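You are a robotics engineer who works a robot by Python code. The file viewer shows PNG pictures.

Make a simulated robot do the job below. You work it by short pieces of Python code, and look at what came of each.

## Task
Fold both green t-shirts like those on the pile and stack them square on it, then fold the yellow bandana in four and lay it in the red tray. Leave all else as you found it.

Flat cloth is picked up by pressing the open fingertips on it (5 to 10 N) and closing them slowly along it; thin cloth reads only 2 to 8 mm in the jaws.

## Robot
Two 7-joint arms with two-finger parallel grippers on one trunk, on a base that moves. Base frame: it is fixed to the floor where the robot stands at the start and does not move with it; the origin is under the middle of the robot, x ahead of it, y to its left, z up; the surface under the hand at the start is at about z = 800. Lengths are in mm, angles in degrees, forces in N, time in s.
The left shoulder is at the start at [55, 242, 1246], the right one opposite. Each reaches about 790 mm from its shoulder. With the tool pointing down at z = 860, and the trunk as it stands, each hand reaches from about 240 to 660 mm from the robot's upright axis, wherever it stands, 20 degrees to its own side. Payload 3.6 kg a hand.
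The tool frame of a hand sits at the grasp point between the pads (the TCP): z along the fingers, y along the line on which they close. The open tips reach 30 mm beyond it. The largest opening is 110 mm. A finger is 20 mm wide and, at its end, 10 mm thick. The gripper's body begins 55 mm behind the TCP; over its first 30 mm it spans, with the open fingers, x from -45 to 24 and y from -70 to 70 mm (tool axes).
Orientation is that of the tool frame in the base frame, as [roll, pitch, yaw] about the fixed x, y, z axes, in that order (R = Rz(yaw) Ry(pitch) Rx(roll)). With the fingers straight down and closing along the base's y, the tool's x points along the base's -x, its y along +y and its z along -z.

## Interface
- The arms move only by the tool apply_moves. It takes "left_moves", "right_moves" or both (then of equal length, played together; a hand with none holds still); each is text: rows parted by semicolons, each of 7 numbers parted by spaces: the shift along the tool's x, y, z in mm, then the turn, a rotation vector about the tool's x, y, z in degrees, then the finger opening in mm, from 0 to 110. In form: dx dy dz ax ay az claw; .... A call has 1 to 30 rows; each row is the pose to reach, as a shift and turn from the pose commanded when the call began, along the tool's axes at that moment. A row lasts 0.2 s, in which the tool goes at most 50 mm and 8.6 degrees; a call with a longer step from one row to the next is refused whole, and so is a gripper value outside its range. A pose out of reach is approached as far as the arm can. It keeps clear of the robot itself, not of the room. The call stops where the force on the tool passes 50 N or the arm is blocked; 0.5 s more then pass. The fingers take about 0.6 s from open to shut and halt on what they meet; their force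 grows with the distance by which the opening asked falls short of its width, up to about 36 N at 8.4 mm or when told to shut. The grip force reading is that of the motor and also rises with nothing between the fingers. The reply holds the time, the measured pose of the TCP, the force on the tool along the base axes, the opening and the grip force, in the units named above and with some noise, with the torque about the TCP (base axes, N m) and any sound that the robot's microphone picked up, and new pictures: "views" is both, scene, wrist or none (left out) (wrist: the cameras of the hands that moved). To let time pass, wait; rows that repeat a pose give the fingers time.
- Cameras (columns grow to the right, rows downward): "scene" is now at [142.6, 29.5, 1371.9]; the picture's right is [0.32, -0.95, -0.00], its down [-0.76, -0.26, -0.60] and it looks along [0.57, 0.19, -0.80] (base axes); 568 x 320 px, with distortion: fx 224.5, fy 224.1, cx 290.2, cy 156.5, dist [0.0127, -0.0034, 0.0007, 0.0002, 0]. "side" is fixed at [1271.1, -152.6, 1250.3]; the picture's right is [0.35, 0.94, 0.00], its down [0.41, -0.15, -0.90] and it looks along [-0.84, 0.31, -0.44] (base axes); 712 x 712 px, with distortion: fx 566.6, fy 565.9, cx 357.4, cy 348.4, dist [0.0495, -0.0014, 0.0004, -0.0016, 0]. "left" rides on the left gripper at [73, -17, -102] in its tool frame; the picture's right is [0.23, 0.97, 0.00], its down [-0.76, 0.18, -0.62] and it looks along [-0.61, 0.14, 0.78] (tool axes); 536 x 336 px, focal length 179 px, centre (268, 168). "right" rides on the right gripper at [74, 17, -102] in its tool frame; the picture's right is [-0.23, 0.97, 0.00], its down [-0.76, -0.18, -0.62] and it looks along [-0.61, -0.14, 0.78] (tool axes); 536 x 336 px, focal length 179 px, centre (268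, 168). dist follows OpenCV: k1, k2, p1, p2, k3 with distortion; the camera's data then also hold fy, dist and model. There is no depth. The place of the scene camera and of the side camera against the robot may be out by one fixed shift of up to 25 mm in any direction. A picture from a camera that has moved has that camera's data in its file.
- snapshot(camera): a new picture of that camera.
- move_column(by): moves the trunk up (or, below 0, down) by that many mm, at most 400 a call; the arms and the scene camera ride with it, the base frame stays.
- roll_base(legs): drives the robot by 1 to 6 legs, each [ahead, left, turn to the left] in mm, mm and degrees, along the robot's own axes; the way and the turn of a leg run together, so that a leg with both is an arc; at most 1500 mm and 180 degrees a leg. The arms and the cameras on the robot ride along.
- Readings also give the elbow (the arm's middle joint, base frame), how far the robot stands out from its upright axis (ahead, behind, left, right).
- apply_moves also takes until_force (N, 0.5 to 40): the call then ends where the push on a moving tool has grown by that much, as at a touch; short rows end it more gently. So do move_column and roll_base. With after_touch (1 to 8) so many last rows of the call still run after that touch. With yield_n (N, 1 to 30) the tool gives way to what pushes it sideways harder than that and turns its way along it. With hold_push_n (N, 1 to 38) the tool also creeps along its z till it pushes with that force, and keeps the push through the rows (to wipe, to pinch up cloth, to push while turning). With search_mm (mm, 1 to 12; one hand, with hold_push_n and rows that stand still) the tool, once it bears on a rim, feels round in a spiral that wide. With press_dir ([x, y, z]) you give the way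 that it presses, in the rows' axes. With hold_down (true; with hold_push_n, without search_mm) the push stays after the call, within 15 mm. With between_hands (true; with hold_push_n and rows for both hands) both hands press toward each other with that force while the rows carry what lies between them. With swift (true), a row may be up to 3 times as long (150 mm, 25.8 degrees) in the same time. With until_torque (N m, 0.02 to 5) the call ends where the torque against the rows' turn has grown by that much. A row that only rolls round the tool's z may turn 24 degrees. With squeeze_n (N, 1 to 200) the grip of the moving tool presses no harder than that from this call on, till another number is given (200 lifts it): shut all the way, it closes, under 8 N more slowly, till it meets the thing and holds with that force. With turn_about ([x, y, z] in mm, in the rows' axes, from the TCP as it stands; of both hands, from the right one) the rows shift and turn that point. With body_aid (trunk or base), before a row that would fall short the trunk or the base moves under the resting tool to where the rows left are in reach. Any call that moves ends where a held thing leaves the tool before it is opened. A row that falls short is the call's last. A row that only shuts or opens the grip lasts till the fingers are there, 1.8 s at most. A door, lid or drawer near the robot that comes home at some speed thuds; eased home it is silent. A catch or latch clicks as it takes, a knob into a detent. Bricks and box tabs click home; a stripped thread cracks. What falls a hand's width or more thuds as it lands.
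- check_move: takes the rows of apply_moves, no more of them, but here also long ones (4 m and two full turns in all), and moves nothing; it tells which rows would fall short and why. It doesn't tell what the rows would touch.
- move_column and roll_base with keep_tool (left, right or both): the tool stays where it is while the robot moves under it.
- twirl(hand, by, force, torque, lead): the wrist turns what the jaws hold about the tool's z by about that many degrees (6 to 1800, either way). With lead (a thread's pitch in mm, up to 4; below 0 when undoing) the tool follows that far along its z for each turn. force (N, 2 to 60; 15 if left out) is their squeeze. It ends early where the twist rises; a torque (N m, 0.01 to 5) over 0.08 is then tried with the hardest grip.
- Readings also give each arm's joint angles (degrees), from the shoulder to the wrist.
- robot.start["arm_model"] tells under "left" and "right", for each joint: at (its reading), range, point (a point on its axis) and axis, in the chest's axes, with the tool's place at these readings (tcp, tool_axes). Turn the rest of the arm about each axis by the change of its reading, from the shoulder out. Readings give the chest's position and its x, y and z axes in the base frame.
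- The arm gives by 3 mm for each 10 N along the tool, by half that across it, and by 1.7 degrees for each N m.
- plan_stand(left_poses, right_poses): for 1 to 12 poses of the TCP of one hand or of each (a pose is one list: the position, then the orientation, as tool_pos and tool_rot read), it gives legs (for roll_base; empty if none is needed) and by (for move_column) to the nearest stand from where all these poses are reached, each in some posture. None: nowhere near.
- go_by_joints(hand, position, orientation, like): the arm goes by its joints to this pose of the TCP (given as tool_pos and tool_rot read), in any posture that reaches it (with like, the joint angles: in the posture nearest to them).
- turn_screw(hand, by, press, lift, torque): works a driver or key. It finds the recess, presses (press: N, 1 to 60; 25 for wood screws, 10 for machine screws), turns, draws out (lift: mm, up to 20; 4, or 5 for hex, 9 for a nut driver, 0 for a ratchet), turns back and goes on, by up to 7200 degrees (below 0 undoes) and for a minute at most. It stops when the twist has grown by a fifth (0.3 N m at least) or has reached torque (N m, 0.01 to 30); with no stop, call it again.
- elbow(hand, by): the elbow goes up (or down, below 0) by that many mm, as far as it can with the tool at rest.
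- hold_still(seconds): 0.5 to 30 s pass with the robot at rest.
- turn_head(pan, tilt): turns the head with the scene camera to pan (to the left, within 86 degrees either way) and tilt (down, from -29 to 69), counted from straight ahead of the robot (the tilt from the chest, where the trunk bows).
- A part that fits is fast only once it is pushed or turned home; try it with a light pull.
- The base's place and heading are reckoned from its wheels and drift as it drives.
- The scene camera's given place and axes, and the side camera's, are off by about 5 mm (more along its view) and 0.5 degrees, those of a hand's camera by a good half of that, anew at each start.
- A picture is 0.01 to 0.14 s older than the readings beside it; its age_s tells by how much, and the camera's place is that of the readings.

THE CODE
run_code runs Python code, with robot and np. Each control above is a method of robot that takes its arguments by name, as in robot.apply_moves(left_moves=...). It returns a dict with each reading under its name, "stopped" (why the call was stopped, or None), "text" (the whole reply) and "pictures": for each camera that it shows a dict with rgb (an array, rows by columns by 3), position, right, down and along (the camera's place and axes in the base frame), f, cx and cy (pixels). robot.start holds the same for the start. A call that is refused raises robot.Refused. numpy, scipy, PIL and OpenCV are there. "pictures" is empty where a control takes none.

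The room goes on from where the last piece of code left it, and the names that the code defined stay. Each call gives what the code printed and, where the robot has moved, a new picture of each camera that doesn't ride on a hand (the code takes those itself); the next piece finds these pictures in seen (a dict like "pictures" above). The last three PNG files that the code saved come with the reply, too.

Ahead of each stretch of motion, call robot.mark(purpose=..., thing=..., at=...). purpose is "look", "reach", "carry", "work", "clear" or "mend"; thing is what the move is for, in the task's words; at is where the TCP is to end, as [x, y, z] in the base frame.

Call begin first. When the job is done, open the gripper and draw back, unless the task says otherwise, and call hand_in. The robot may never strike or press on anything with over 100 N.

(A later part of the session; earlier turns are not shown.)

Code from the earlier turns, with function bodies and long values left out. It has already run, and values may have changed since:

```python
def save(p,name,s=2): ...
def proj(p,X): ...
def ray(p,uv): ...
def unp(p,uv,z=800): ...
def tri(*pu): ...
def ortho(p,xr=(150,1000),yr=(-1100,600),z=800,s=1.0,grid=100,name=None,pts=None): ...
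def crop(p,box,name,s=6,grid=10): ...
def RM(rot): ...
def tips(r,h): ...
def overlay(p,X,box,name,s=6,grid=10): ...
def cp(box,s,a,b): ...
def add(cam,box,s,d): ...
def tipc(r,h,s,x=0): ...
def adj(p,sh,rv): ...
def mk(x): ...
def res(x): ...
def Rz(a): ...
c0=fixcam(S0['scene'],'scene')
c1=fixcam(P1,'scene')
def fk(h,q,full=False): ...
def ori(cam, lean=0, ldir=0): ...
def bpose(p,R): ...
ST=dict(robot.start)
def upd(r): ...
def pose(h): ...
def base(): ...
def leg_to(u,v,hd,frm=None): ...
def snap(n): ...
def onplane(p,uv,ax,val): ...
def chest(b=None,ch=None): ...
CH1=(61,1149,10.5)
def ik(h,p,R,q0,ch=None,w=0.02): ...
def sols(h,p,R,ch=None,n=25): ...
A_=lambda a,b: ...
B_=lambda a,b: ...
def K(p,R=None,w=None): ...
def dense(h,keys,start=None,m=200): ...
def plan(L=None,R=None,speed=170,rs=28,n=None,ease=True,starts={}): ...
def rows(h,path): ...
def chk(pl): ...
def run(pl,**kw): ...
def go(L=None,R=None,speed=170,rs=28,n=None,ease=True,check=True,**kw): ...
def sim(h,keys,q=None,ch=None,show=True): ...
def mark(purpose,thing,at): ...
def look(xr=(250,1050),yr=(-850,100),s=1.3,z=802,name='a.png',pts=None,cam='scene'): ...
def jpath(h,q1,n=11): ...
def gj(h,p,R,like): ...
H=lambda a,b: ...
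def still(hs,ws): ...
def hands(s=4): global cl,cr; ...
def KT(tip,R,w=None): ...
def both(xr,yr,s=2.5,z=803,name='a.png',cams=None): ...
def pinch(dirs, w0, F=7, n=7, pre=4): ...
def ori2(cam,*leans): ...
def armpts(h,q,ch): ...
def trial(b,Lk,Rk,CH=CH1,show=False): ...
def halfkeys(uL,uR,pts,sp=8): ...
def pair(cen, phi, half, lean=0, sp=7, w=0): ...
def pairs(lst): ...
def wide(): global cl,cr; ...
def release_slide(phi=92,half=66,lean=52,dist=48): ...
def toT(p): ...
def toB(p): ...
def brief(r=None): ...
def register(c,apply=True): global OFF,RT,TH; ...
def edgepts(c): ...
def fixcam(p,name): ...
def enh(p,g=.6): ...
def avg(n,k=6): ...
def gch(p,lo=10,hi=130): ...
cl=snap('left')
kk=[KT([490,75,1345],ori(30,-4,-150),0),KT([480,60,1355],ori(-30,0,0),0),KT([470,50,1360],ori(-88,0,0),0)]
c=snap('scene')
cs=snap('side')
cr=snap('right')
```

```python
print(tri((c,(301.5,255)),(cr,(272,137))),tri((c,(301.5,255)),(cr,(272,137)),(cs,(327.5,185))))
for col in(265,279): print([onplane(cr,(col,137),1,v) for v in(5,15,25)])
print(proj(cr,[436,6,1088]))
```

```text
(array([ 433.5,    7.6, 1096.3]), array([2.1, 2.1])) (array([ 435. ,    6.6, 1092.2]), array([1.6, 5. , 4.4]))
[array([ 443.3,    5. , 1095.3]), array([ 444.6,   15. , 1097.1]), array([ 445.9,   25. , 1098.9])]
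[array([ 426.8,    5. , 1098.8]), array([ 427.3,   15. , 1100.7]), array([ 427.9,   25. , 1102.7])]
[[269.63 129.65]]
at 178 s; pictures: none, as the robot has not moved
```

```python
go(R=[KT([433,-10,1086],ori(-90,72,90),30),KT([433,32,1080],ori(-90,72,90),29)],speed=80)
cr0=snap('right')
run(still(('right',),[18,8,0,0]))
c=snap('scene');cs=snap('side');cr=snap('right')
crop(gch(c,0,170),(250,180,380,310),'a.png',6,10);crop(gch(cr0,0,170),(190,0,350,200),'c.png',5,10);crop(gch(cr,0,170),(190,0,350,200),'b.png',5,10)
```

```text
7 rows: every row is in reach
left [ 470.2   50.2 1390.1] z [-0.  0. -1.] x [ 0.03 -1.   -0.  ] w 3.0 g 28.6 F [ 0.1 -0.3 -0.4] q [ 104    8  -73   73  154 -144 -144] el [ 337.  284. 1474.]
right [ 432.2    3.1 1089.5] z [-0.    0.95 -0.31] x [-0.   -0.31 -0.95] w 29.4 g 0.1 F [-3.1 -0.8  0.7] q [ 24  25 -36  92 117 -70 -52] el [ 187. -332. 1141.]
t 179.7 base [15.4 20.7  1.7] chest [  22.   21. 1399.] bow 1.4
left [ 470.2   50.1 1390.1] z [-0.  0. -1.] x [ 0.03 -1.   -0.  ] w 3.0 g 28.8 F [-0.  -0.1 -0.4] q [ 104    8  -73   73  154 -144 -144] el [ 337.  284. 1474.]
right [ 433.1    3.  1089.1] z [ 0.    0.95 -0.3 ] x [ 0.   -0.3  -0.95] w 2.4 g 32.4 F [-2.9 -1.   0.8] q [ 24  25 -36  91 117 -70 -52] el [ 187. -332. 1141.]
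t 182.0 base [15.4 20.7  1.7] chest [  22.   21. 1399.] bow 1.4
at 183 s; pictures: scene, side, a.png, c.png, b.png
```

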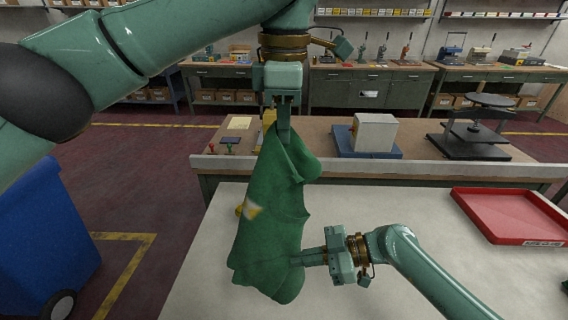

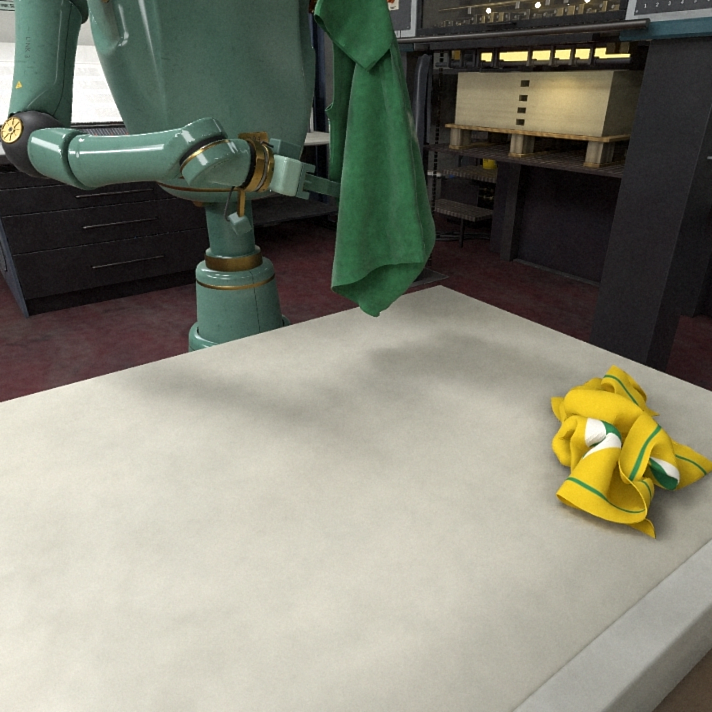

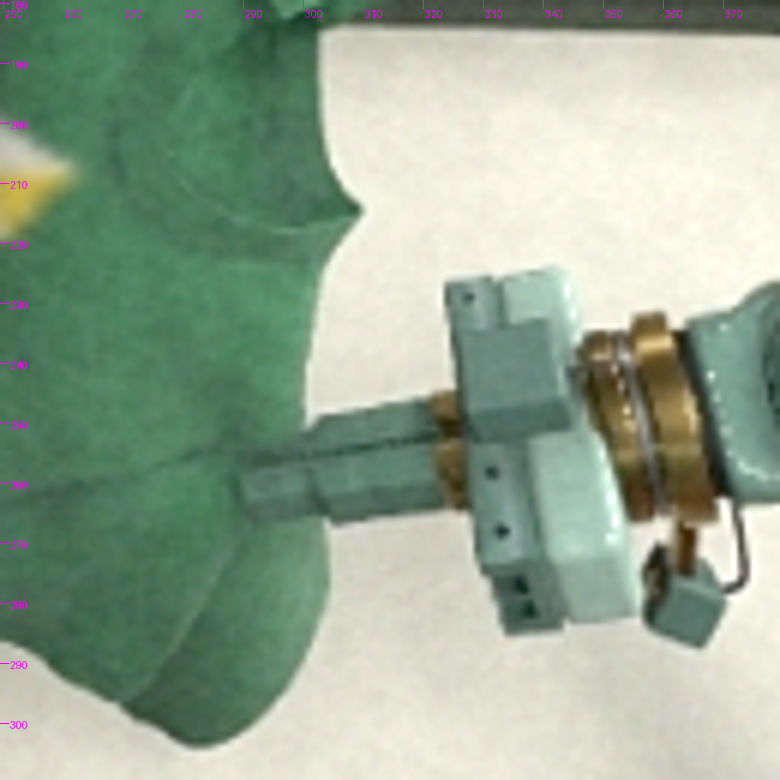

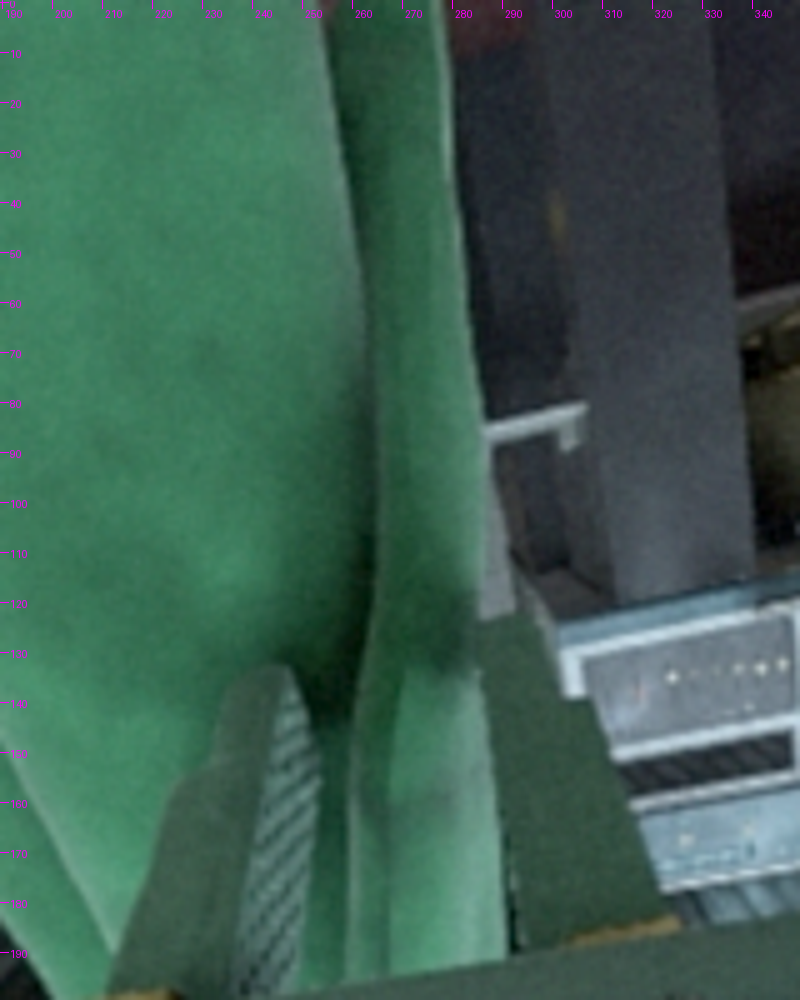

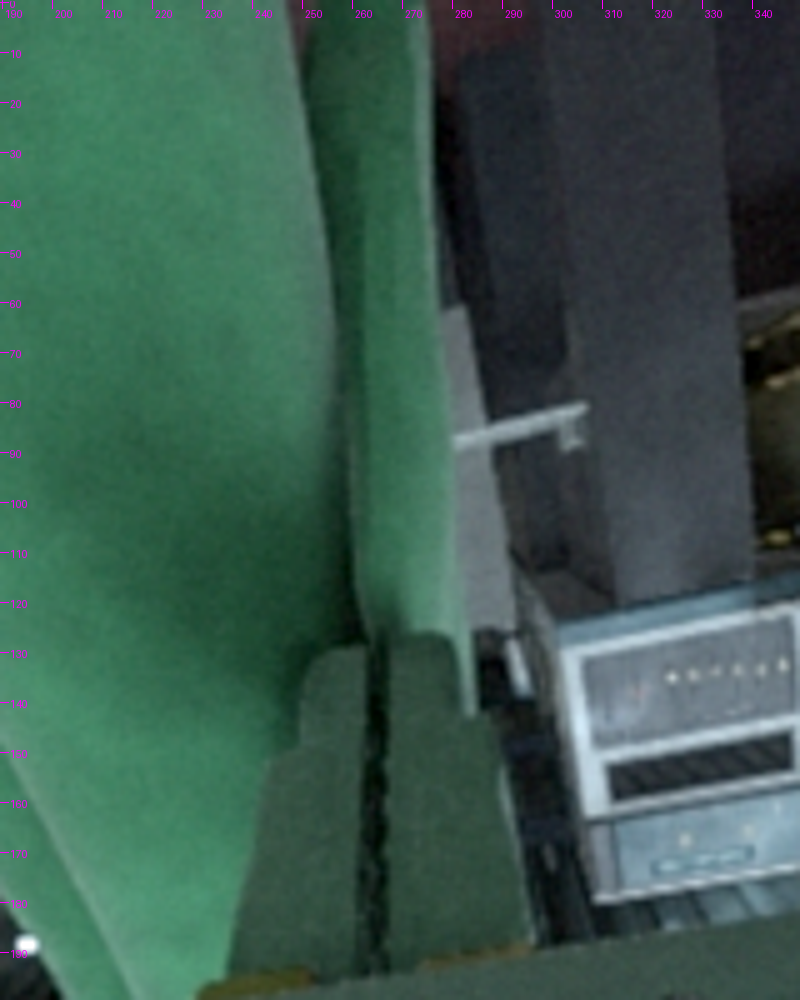

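```python
mark('work','green t-shirt: spread it by the shoulders',[480,-130,1330])
Lk=[KT([472,62,1345],ori(-45,0,0),0),KT([476,85,1330],ori(0,3,-90),0),KT([480,115,1312],ori(45,8,-90),0),KT([484,150,1300],ori(90,14,-90),0)]
Rk=[KT([437,-15,1105],ori(-90,62,90),0),KT([450,-70,1155],ori(-90,48,90),0),KT([467,-112,1225],ori(-90,32,90),0),KT([484,-125,1300],ori(-90,14,90),0)]
print([round(np.linalg.norm(a[0]+30*a[1][:,2]-b[0]-30*b[1][:,2])) for a,b in zip(Lk,Rk)])
go(L=Lk,R=Rk,rs=36)
r=upd(robot.hold_still(seconds=1.0));brief()
c=snap('scene');cs=snap('side')
crop(gch(c,0,170),(140,70,440,320),'a.png',4,20);crop(gch(cs,0,200),(150,0,520,400),'c.png',3,20)
```

```text
[254, 235, 243, 275]
28 rows: every row is in reach
left [ 483.8  157.9 1329.7] z [-0.   -0.24 -0.97] x [ 0.    0.97 -0.24] w 3.0 g 28.9 F [ 0.5 -0.2 -0.1] q [ 120   32 -111   90  149  -89  -15] el [ 281.  410. 1526.]
right [ 484.8 -131.5 1329.7] z [ 0.    0.24 -0.97] x [-0.   -0.97 -0.24] w 2.4 g 33.0 F [-0.2  0.5 -0.9] q [  90   38  -67   94  142 -125   13] el [ 314. -385. 1406.]
t 188.6 base [15.4 20.7  1.7] chest [  22.   21. 1401.] bow 1.4
left [ 483.6  157.8 1329.8] z [-0.   -0.24 -0.97] x [ 0.    0.97 -0.24] w 3.0 g 28.5 F [ 0.3 -0.2 -0.5] q [ 120   32 -111   90  149  -89  -15] el [ 281.  410. 1526.]
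right [ 484.3 -131.6 1330.1] z [ 0.    0.24 -0.97] x [-0.   -0.97 -0.24] w 2.4 g 32.6 F [-0.2  0.5 -0.8] q [  90   38  -67   94  142 -125   13] el [ 314. -386. 1406.]
t 189.8 base [15.4 20.8  1.7] chest [  21.   21. 1401.] bow 1.4
at 190 s; pictures: scene, side, a.png, c.png
```

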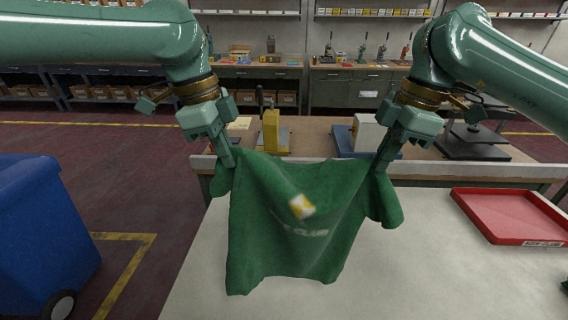

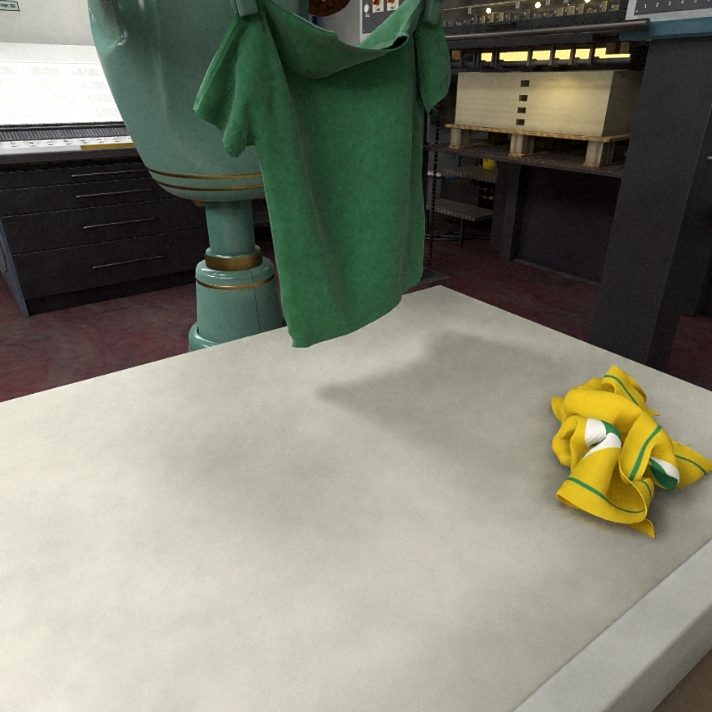

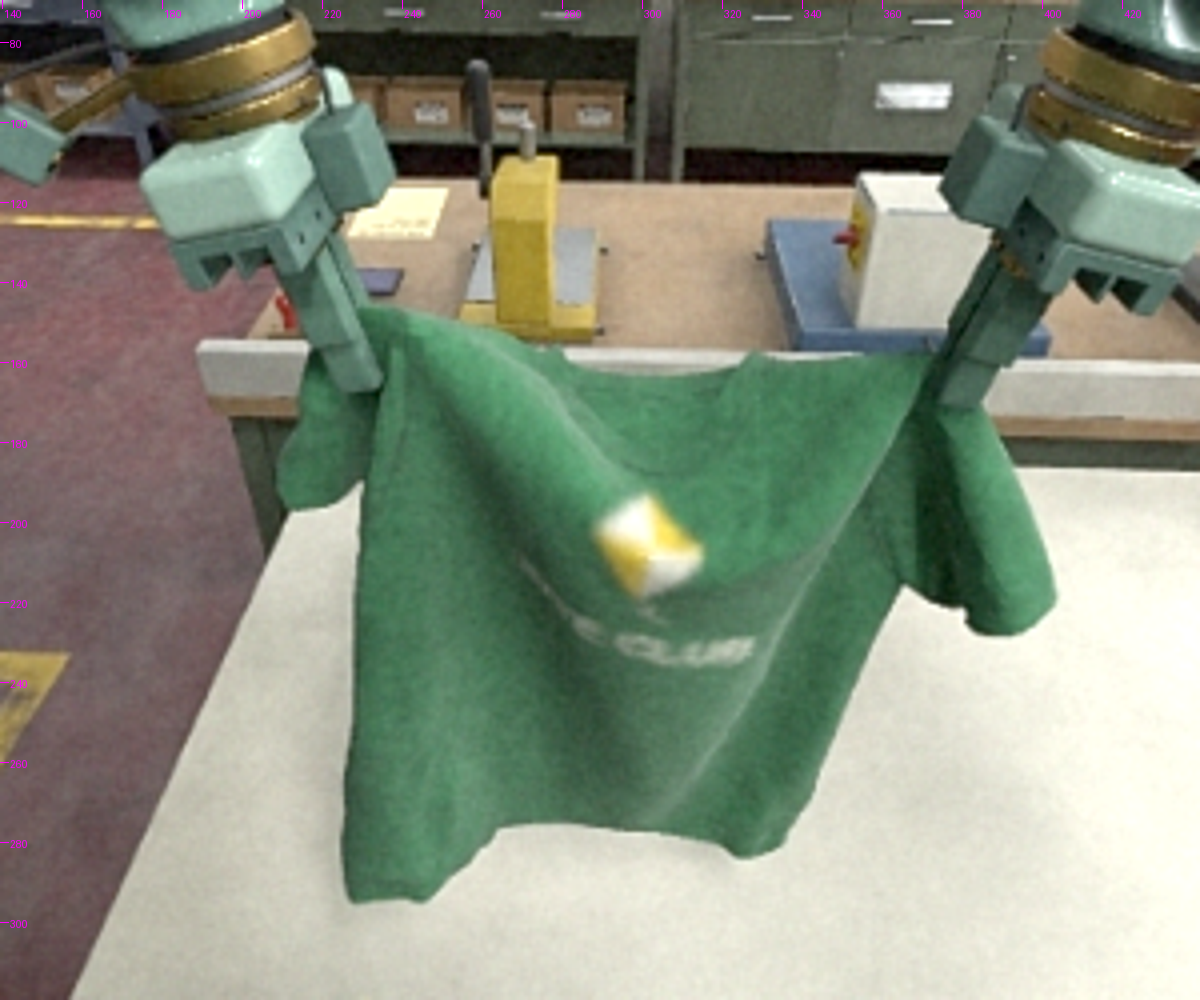

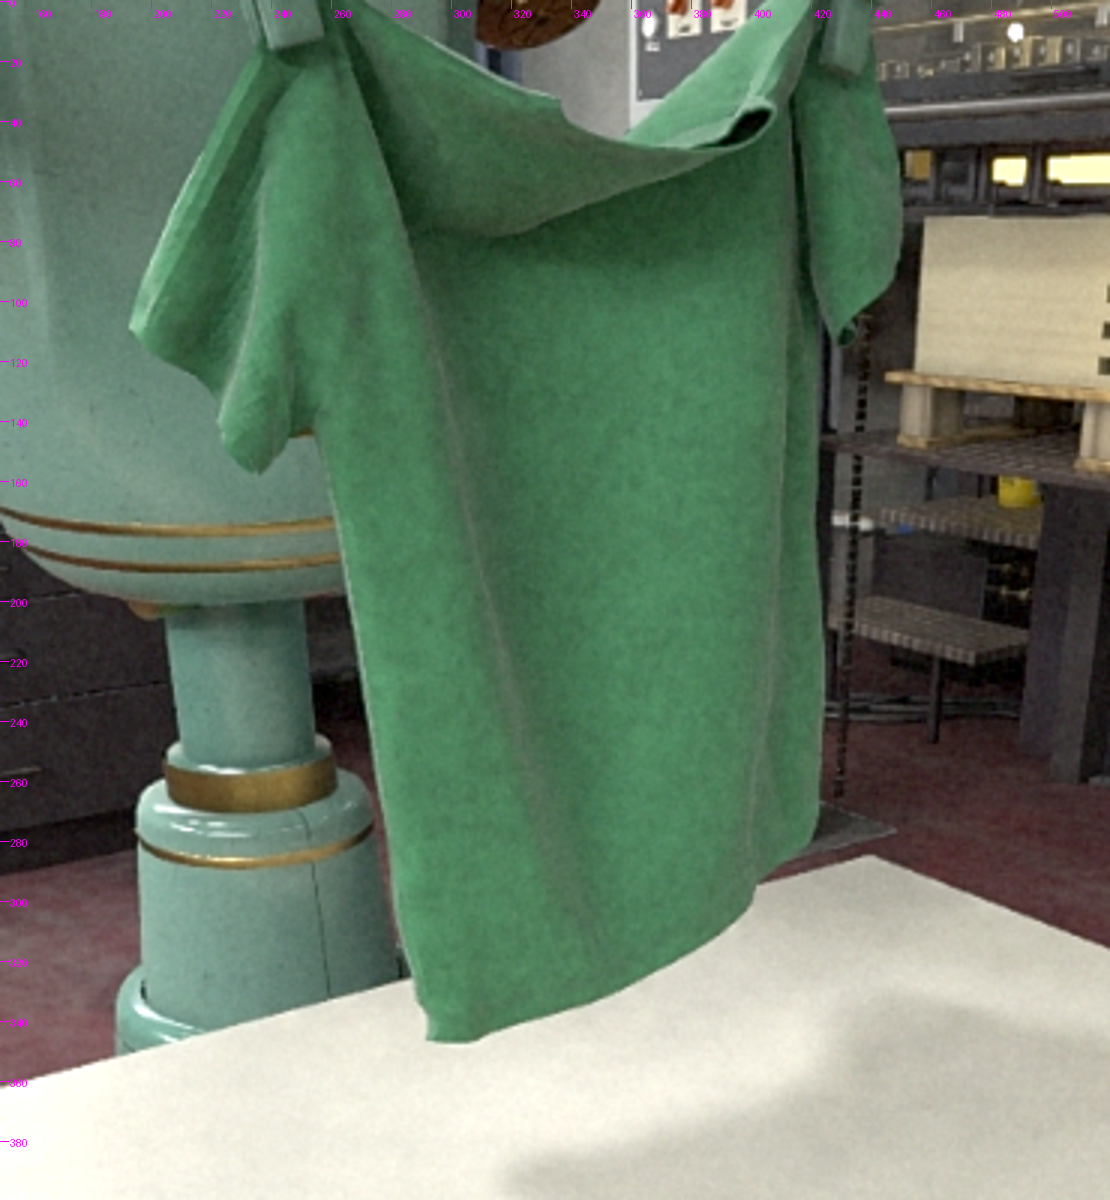

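```python
go(**pairs([([484,12,1300],90,153,0,8)]),speed=50)
r=upd(robot.hold_still(seconds=.6));brief()
c=snap('scene');cs=snap('side')
crop(gch(c,0,170),(140,70,440,320),'a.png',3.5,20);crop(gch(cs,0,200),(150,0,520,400),'c.png',2.6,20)
```

```text
2 rows: every row is in reach
left [ 484.2  169.1 1329.5] z [-0.   -0.14 -0.99] x [-0.01  0.99 -0.14] w 3.0 g 28.4 F [ 0.1 -0.2 -0.2] q [ 122   30 -114   89  150  -93  -12] el [ 281.  402. 1535.]
right [ 482.9 -144.6 1328.8] z [-0.    0.14 -0.99] x [ 0.   -0.99 -0.14] w 2.4 g 32.8 F [-0.3 -0.2 -0.5] q [  94   38  -72   94  144 -129   15] el [ 314. -385. 1420.]
t 191.3 base [15.4 20.8  1.7] chest [  21.   21. 1401.] bow 1.4
left [ 484.2  169.2 1329.4] z [-0.   -0.14 -0.99] x [-0.01  0.99 -0.14] w 3.0 g 28.6 F [ 0.  -0.3 -0.1] q [ 122   30 -114   89  150  -93  -12] el [ 281.  402. 1535.]
right [ 482.9 -144.7 1328.8] z [-0.01  0.14 -0.99] x [ 0.   -0.99 -0.14] w 2.4 g 32.3 F [-0.2 -0.3 -0.4] q [  94   38  -72   94  144 -129   15] el [ 314. -385. 1420.]
t 192.1 base [15.4 20.7  1.7] chest [  21.   21. 1401.] bow 1.4
at 193 s; pictures: scene, side, a.png, c.png
```

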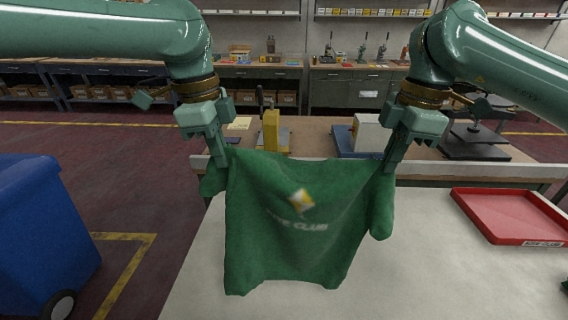

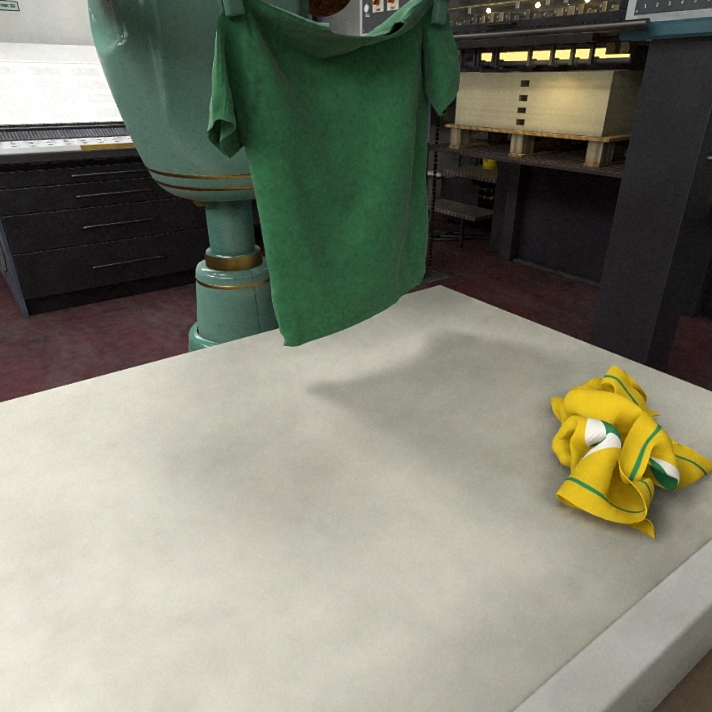

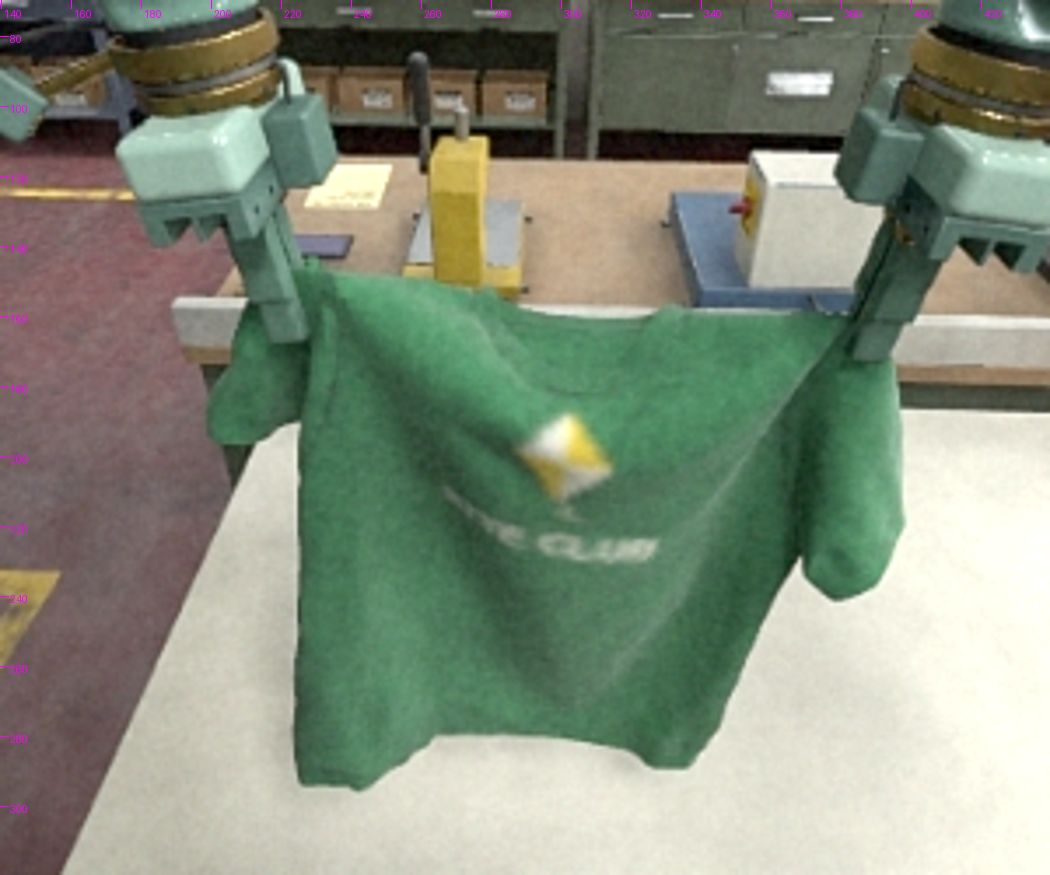

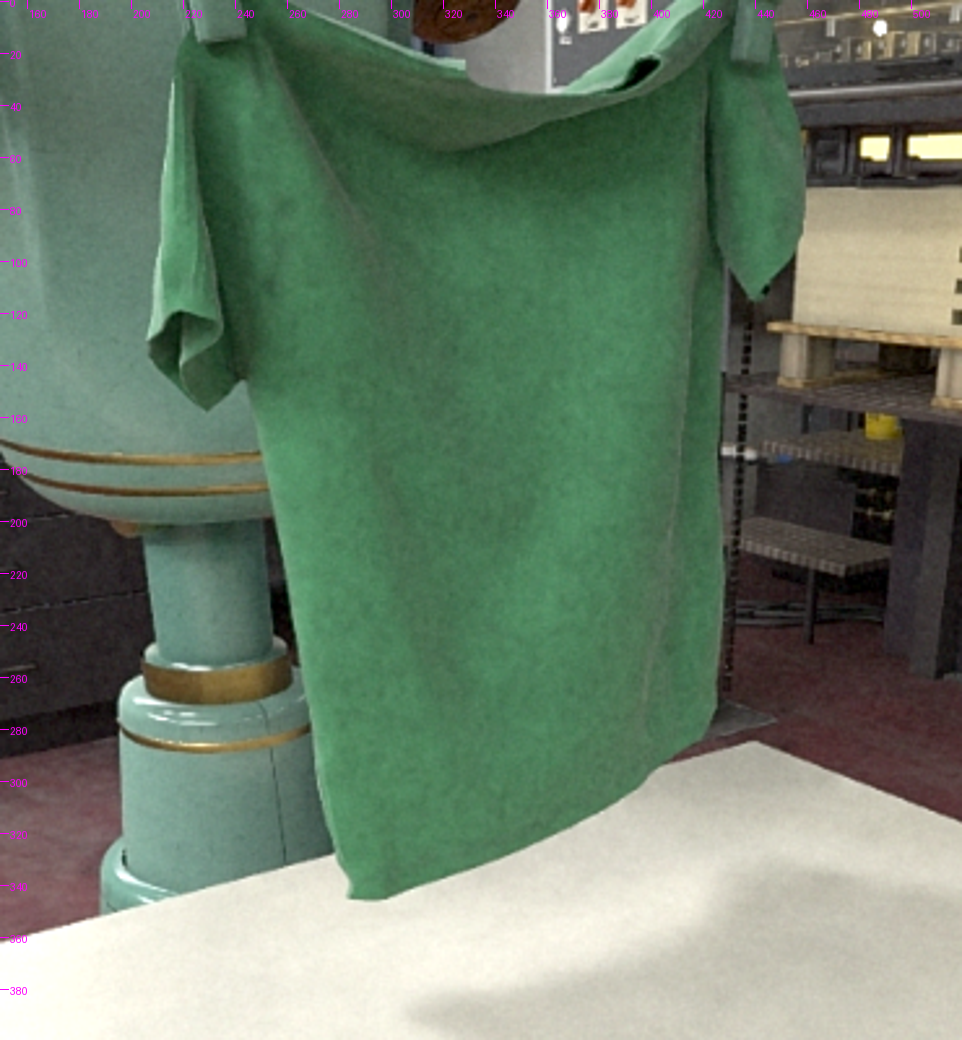

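```python
go(**pairs([([484,12,1300],90,176,0,12)]),n=4,ease=False,until_force=2.5)
r=upd(robot.hold_still(seconds=.6));brief()
c=snap('scene');cs=snap('side')
crop(gch(c,0,170),(140,70,440,320),'a.png',3.5,20);crop(gch(cs,0,200),(150,0,520,400),'c.png',2.6,20);wide()
```

```text
4 rows: every row is in reach
left [ 484.4  193.9 1328.7] z [-0.   -0.21 -0.98] x [ 0.    0.98 -0.21] w 3.0 g 28.4 F [ 0.5 -2.  -0.3] q [ 120   36 -112   90  149  -92  -16] el [ 270.  429. 1522.]
right [ 484.6 -169.4 1329.4] z [-0.    0.2  -0.98] x [ 0.   -0.98 -0.2 ] w 2.4 g 32.5 F [-0.2  2.  -0.6] q [  91   43  -68   94  144 -128   11] el [ 301. -405. 1410.]
t 194.3 base [15.4 20.7  1.7] chest [  22.   21. 1401.] bow 1.4
left [ 484.3  193.8 1328.8] z [-0.   -0.21 -0.98] x [ 0.    0.98 -0.21] w 3.0 g 28.7 F [ 0.5 -2.  -0.1] q [ 120   36 -112   90  149  -92  -16] el [ 270.  429. 1523.]
right [ 484.4 -169.5 1329.5] z [-0.    0.2  -0.98] x [ 0.   -0.98 -0.2 ] w 2.4 g 32.2 F [-0.2  2.  -0.6] q [  91   43  -68   94  144 -128   11] el [ 301. -405. 1410.]
t 195.2 base [15.4 20.7  1.7] chest [  21.   21. 1401.] bow 1.4
at 195 s; pictures: scene, side, a.png, c.png, h.png
```

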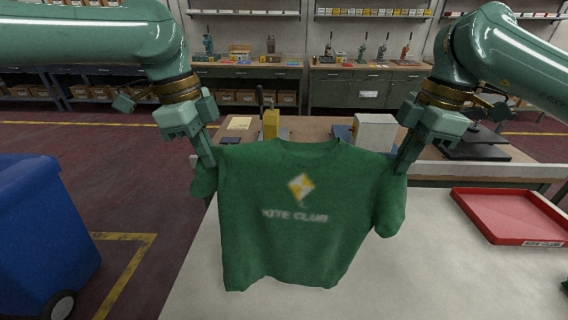

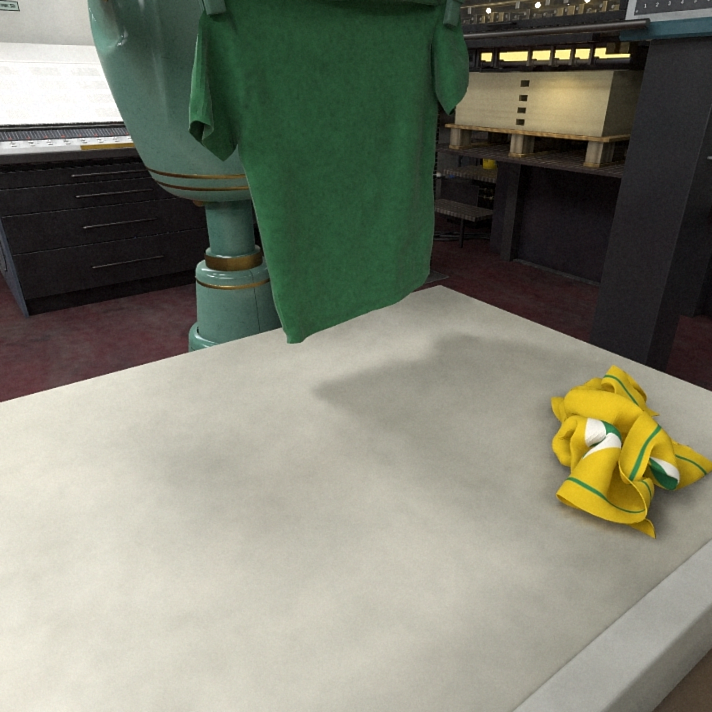

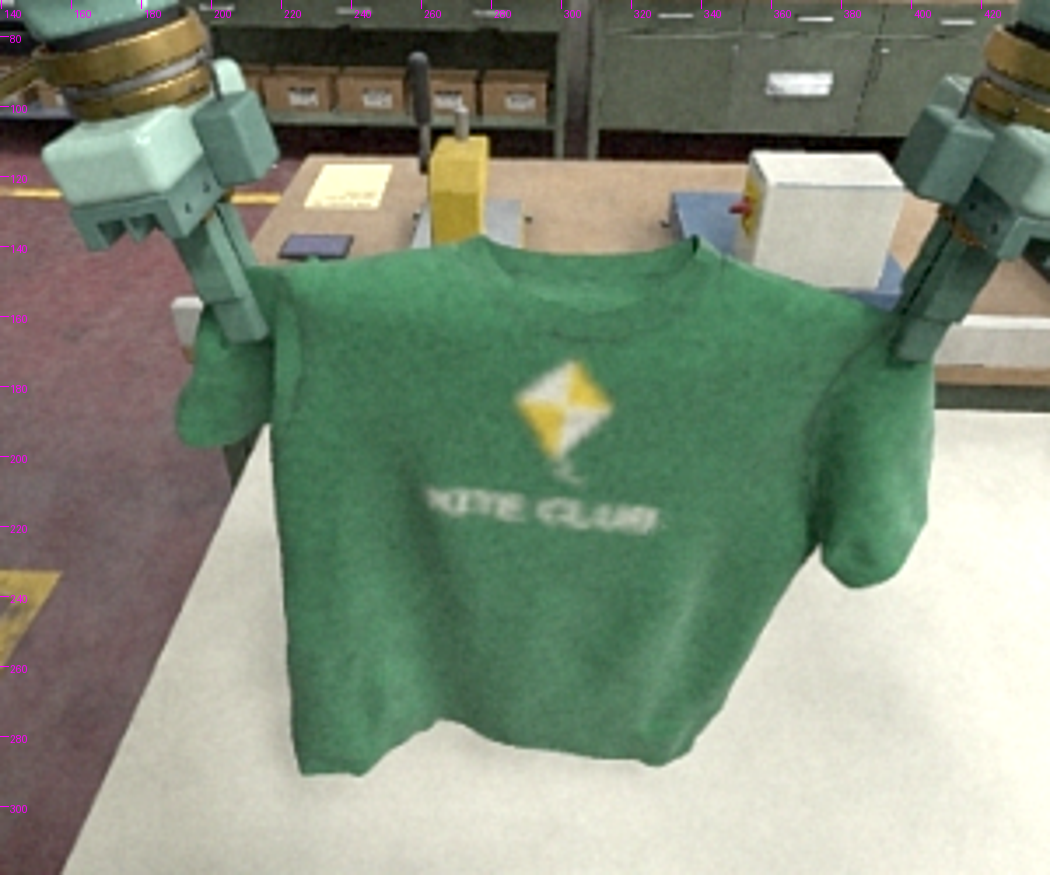

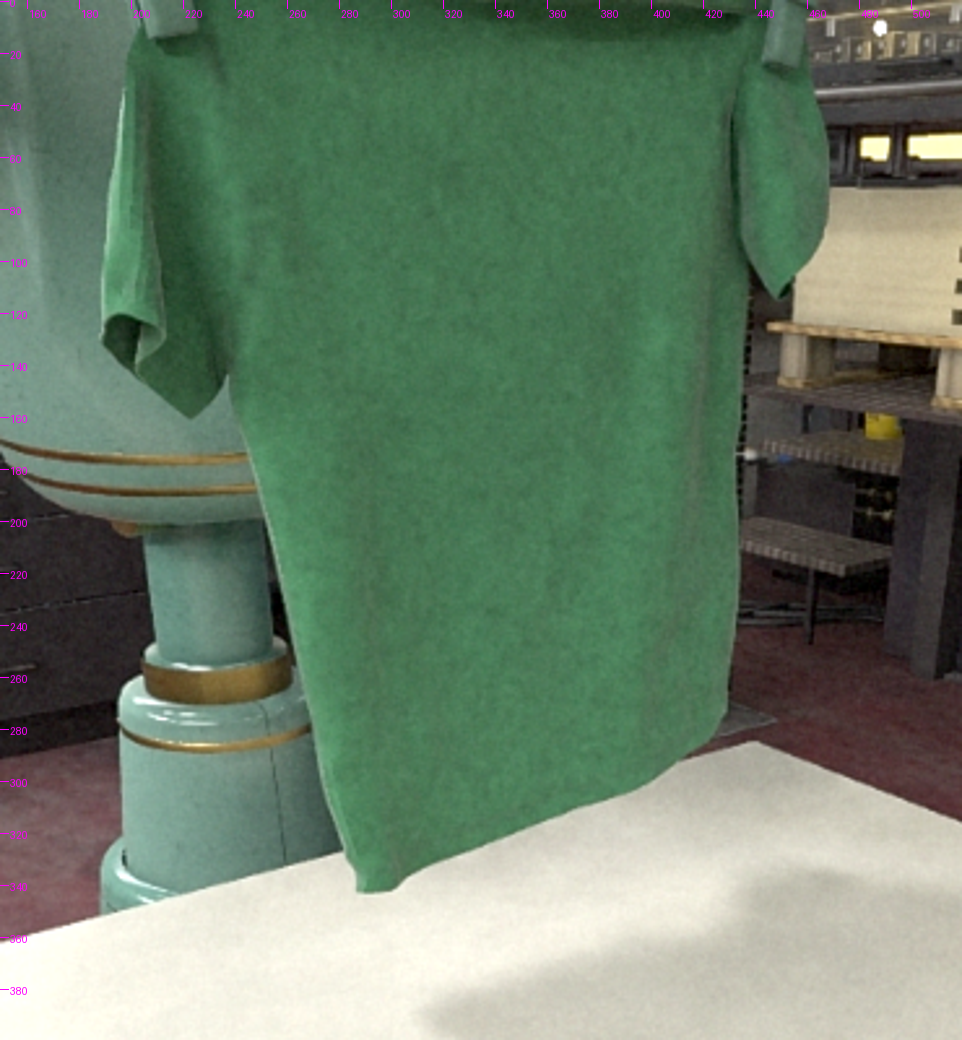

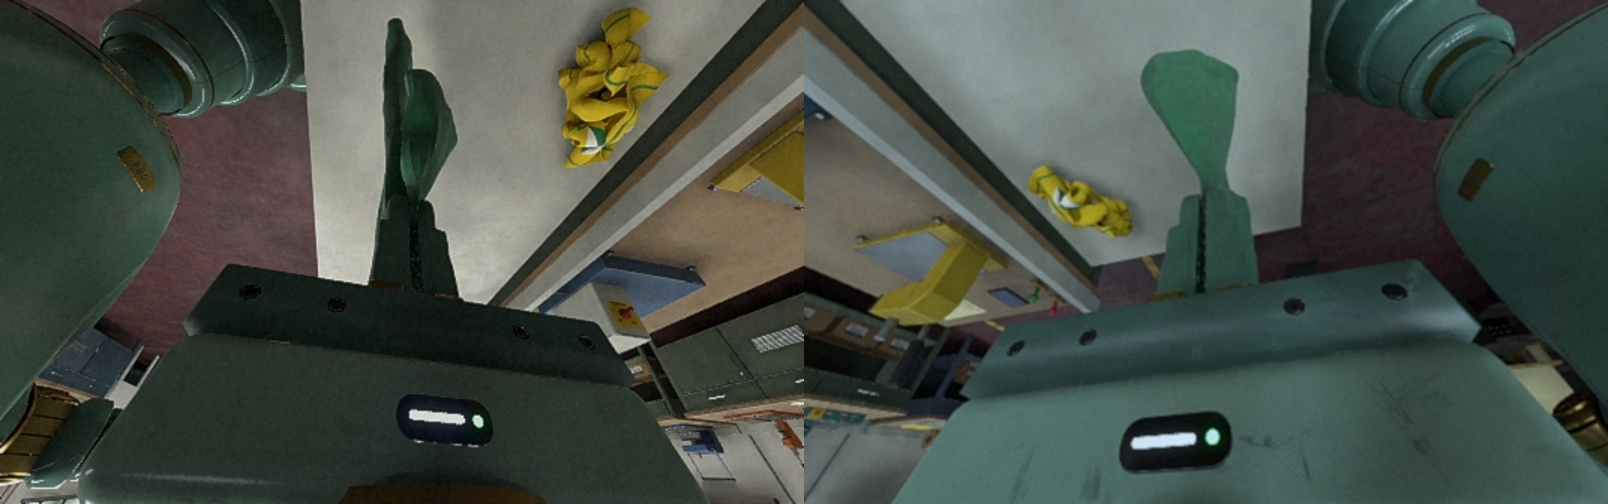

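```python
CH2=(7,1400,1.4);CH3=(27,1270,4.8)
def torso_gap(h,q):
    P,Q,pts,_=fk(h,q,True)
    S=[(P+Q@np.array([x,y,z]),r_) for x,y,z,r_ in((0,0,20,15),(0,70,-80,30),(0,-70,-80,30),(80,0,-110,30),(0,0,-150,50))]+[(pts[5],60)]+[(pts[3]+(pts[5]-pts[3])*t,50) for t in(0,.33,.66)]
    g=1e9
    for p,r_ in S:
        if p[2]<-420 : continue
        a,b=165,175;e=((abs(p[0])/a)**3+(abs(p[1])/b)**3)**(1/3);g=min(g,np.hypot(p[0],p[1])*(1-1/e)-r_)
    return g
def feas(b,CH,kL,kR,q0=None):
    ch=chest(np.array(b,float),CH)
    qL,e1,a1,_=ik('left',kL[0],kL[1],np.array([100,30,-100,80,125,-100,-60.]),ch);qR,e2,a2,_=ik('right',kR[0],kR[1],np.array([100,30,-100,110,120,-100,80.]),ch)
    return max(e1,e2)<1 and max(a1,a2)<1 and torso_gap('right',qR)>15 and qL[3]>18 and qR[3]<142 and qR[1]>-20 and qL[1]>-20,qL,qR
UC=540
for CH,zl in((CH2,((1270,5),(1150,10),(1040,15))),(CH3,((1270,5),(1040,15),(840,25))),(CH1,((1040,15),(840,25)))):
  for bu,hd in((60,-15),(100,-30),(140,-30),(140,-45)):
    s=''
    for z,l in zl:
        ok=[dv for dv in range(-600,250,50) if feas((bu,0,hd),CH,*pair([UC,dv,z],0,176,l,8))[0]]
        s+=f' z{z}: {ok[0] if ok else None}..{ok[-1] if ok else None} |'
    print(CH[1],bu,hd,s)
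```

```text
1400 60 -15  z1270: None..None | z1150: None..None | z1040: None..None |
1400 100 -30  z1270: None..None | z1150: None..None | z1040: None..None |
1400 140 -30  z1270: None..None | z1150: None..None | z1040: None..None |
1400 140 -45  z1270: -250..-200 | z1150: -300..-200 | z1040: -300..-250 |
1270 60 -15  z1270: None..None | z1040: None..None | z840: None..None |
1270 100 -30  z1270: None..None | z1040: -200..-200 | z840: None..None |
1270 140 -30  z1270: None..None | z1040: -250..-250 | z840: None..None |
1270 140 -45  z1270: -250..-250 | z1040: -350..-250 | z840: -300..-250 |
1149 60 -15  z1040: None..None | z840: None..None |
1149 100 -30  z1040: None..None | z840: None..None |
1149 140 -30  z1040: None..None | z840: None..None |
1149 140 -45  z1040: -350..-350 | z840: -400..-350 |
at 195 s; pictures: none, as the robot has not moved
```

```python
print('wheel',unp(c,(62,316),0),'bin foot',unp(c,(101,260),60))
for uv in((57,157),(0,153),(60,170),(0,215)): print(uv,[unp(c,uv,z)[0].round() for z in(800,900,1000)])
print('S0 bin',[unp(c0,uv,z)[0].round() for uv in((20,33),(0,30)) for z in(800,900,1000)])
print(tri((c,(57,158)),(c0,(20,33))))
def feas2(b,CH,kL,kR):
    ch=chest(np.array(b,float),CH)
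    qL,e1,a1,el1=ik('left',kL[0],kL[1],np.array([100,30,-100,110,120,-100,80.]),ch);qR,e2,a2,el2=ik('right',kR[0],kR[1],np.array([100,30,-100,80,125,-100,-60.]),ch)
    return round(max(e1,e2)),round(torso_gap('left',qL)),qL.round().astype(int),qR.round().astype(int),el1.round(),el2.round()
for b,dv in(((120,0,45),270),((120,0,55),320),((110,0,60),350),((100,0,65),380)):
    for CH,z,l in((CH2,1290,0),(CH3,1160,0),(CH3,850,15),(CH3,825,30)):
        print(b,dv,CH[1],z,*feas2(b,CH,*pair([520,dv,z],180,175,l,10)))
```

```text
wheel [[ 708.1 1392.6    0. ]] bin foot [[1028.1 1370.2   60. ]]
(57, 157) [array([1215., 1437.,  800.]), array([1071., 1248.,  900.]), array([ 926., 1059., 1000.])]
(0, 153) [array([1244., 1814.,  800.]), array([1096., 1574.,  900.]), array([ 947., 1334., 1000.])]
(60, 170) [array([1091., 1307.,  800.]), array([ 963., 1135.,  900.]), array([ 835.,  963., 1000.])]
(0, 215) [array([ 771., 1277.,  800.]), array([ 686., 1109.,  900.]), array([ 601.,  941., 1000.])]
S0 bin [array([1227., 1470.,  800.]), array([1031., 1205.,  900.]), array([ 834.,  940., 1000.]), array([1249., 1598.,  800.]), array([1048., 1310.,  900.]), array([ 848., 1022., 1000.])]
(array([1126. , 1328.7,  853.1]), array([3., 3.]))
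(120, 0, 45) 270 1400 1290 4 85 [ 110   25  -89  117  133 -100   78] [ 101    6  -87   11  146 -135  -77] [  90.  461. 1497.] [ 528.   65. 1455.]
(120, 0, 45) 270 1270 1160 0 64 [ 114   25  -88  121  134 -100   82] [ 107   18  -94   36  153 -129  -68] [ 103.  475. 1369.] [ 583.   27. 1329.]
(120, 0, 45) 270 1270 850 0 48 [  76   13 -114  111   75  -98   94] [  74   25  -91   43  121  -72 -104] [ 156.  440. 1159.] [ 592.  -17. 1163.]
(120, 0, 45) 270 1270 825 0 15 [  74    1 -123  104   76 -111  108] [  65   32  -83   50  120  -56 -120] [ 198.  395. 1145.] [ 595.  -63. 1131.]
(120, 0, 55) 320 1400 1290 0 121 [ 106   19  -87  104  132 -104   63] [ 102   16  -89   17  148 -134  -72] [  47.  443. 1477.] [ 553.  100. 1455.]
(120, 0, 55) 320 1270 1160 0 100 [ 110   19  -86  108  133 -104   67] [ 108   27  -96   41  153 -128  -64] [  55.  460. 1349.] [ 603.   66. 1330.]
(120, 0, 55) 320 1270 850 0 88 [  78   10 -112  102   75  -89   75] [  73   34  -91   48  121  -69 -100] [  97.  433. 1166.] [ 614.   23. 1167.]
(120, 0, 55) 320 1270 825 0 50 [  76    0 -121   97   70 -100   89] [  63   40  -83   54  120  -51 -116] [ 136.  399. 1152.] [ 619.  -23. 1138.]
(110, 0, 60) 350 1400 1290 6 150 [ 103   13  -85   93  132 -106   55] [ 102   17  -90   11  146 -133  -75] [  31.  427. 1467.] [ 538.  132. 1455.]
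(110, 0, 60) 350 1270 1160 0 129 [ 107   14  -85   97  132 -106   58] [ 107   28  -95   33  151 -130  -66] [  36.  445. 1338.] [ 589.  104. 1327.]
(110, 0, 60) 350 1270 850 0 118 [  78    5 -111   93   76  -83   63] [  73   35  -90   43  124  -70 -102] [  71.  419. 1170.] [ 604.   58. 1167.]
(110, 0, 60) 350 1270 825 0 78 [  76   -3 -121   89   68  -92   78] [  63   42  -82   51  123  -51 -118] [ 105.  391. 1157.] [ 613.   11. 1140.]
(100, 0, 65) 380 1400 1290 12 163 [ 102    5  -84   80  131 -108   45] [ 102   21  -90   11  145 -132  -75] [  23.  405. 1458.] [ 534.  153. 1454.]
(100, 0, 65) 380 1270 1160 0 152 [ 105    6  -83   85  132 -108   49] [ 106   26  -91   20  148 -134  -69] [  25.  425. 1329.] [ 562.  153. 1324.]
(100, 0, 65) 380 1270 850 0 138 [  79    0 -110   82   78  -78   51] [  72   36  -89   36  127  -71 -105] [  52.  401. 1172.] [ 590.   96. 1167.]
(100, 0, 65) 380 1270 825 0 107 [  77   -7 -120   80   67  -84   67] [  62   44  -80   46  126  -52 -121] [  81.  376. 1160.] [ 604.   46. 1141.]
at 195 s; pictures: none, as the robot has not moved
```

```python
crop(gch(c1,0,120),(335,100,410,200),'a.png',9,10)
print('right leg foot',unp(c1,(360,185),0))
crop(gch(c0,0,120),(150,230,260,300),'b.png',9,10)
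crop(gch(cl,0,140),(100,0,260,130),'c.png',7,10)
for v in(0,100,200,300):
    r=robot.plan_stand(right_poses=[bpose([850,v+100,830],ori(180,0,0))]);print(v,r['legs'],r['by'])
print(ST['stands out'])
```

```text
right leg foot [[  331.  -1139.6     0. ]]
0 [[150.0, 75.0, 0.0], [0.0, 0.0, 60.0]] -200.0
100 [[150.0, 75.0, 0.0], [0.0, 0.0, 60.0]] -200.0
200 [[450.0, 675.0, 0.0]] -100.0
300 [[450.0, 675.0, 0.0]] -100.0
[530.0, 310.0, 480.0, 510.0]
at 195 s; pictures: scene, side, a.png, b.png, c.png
```

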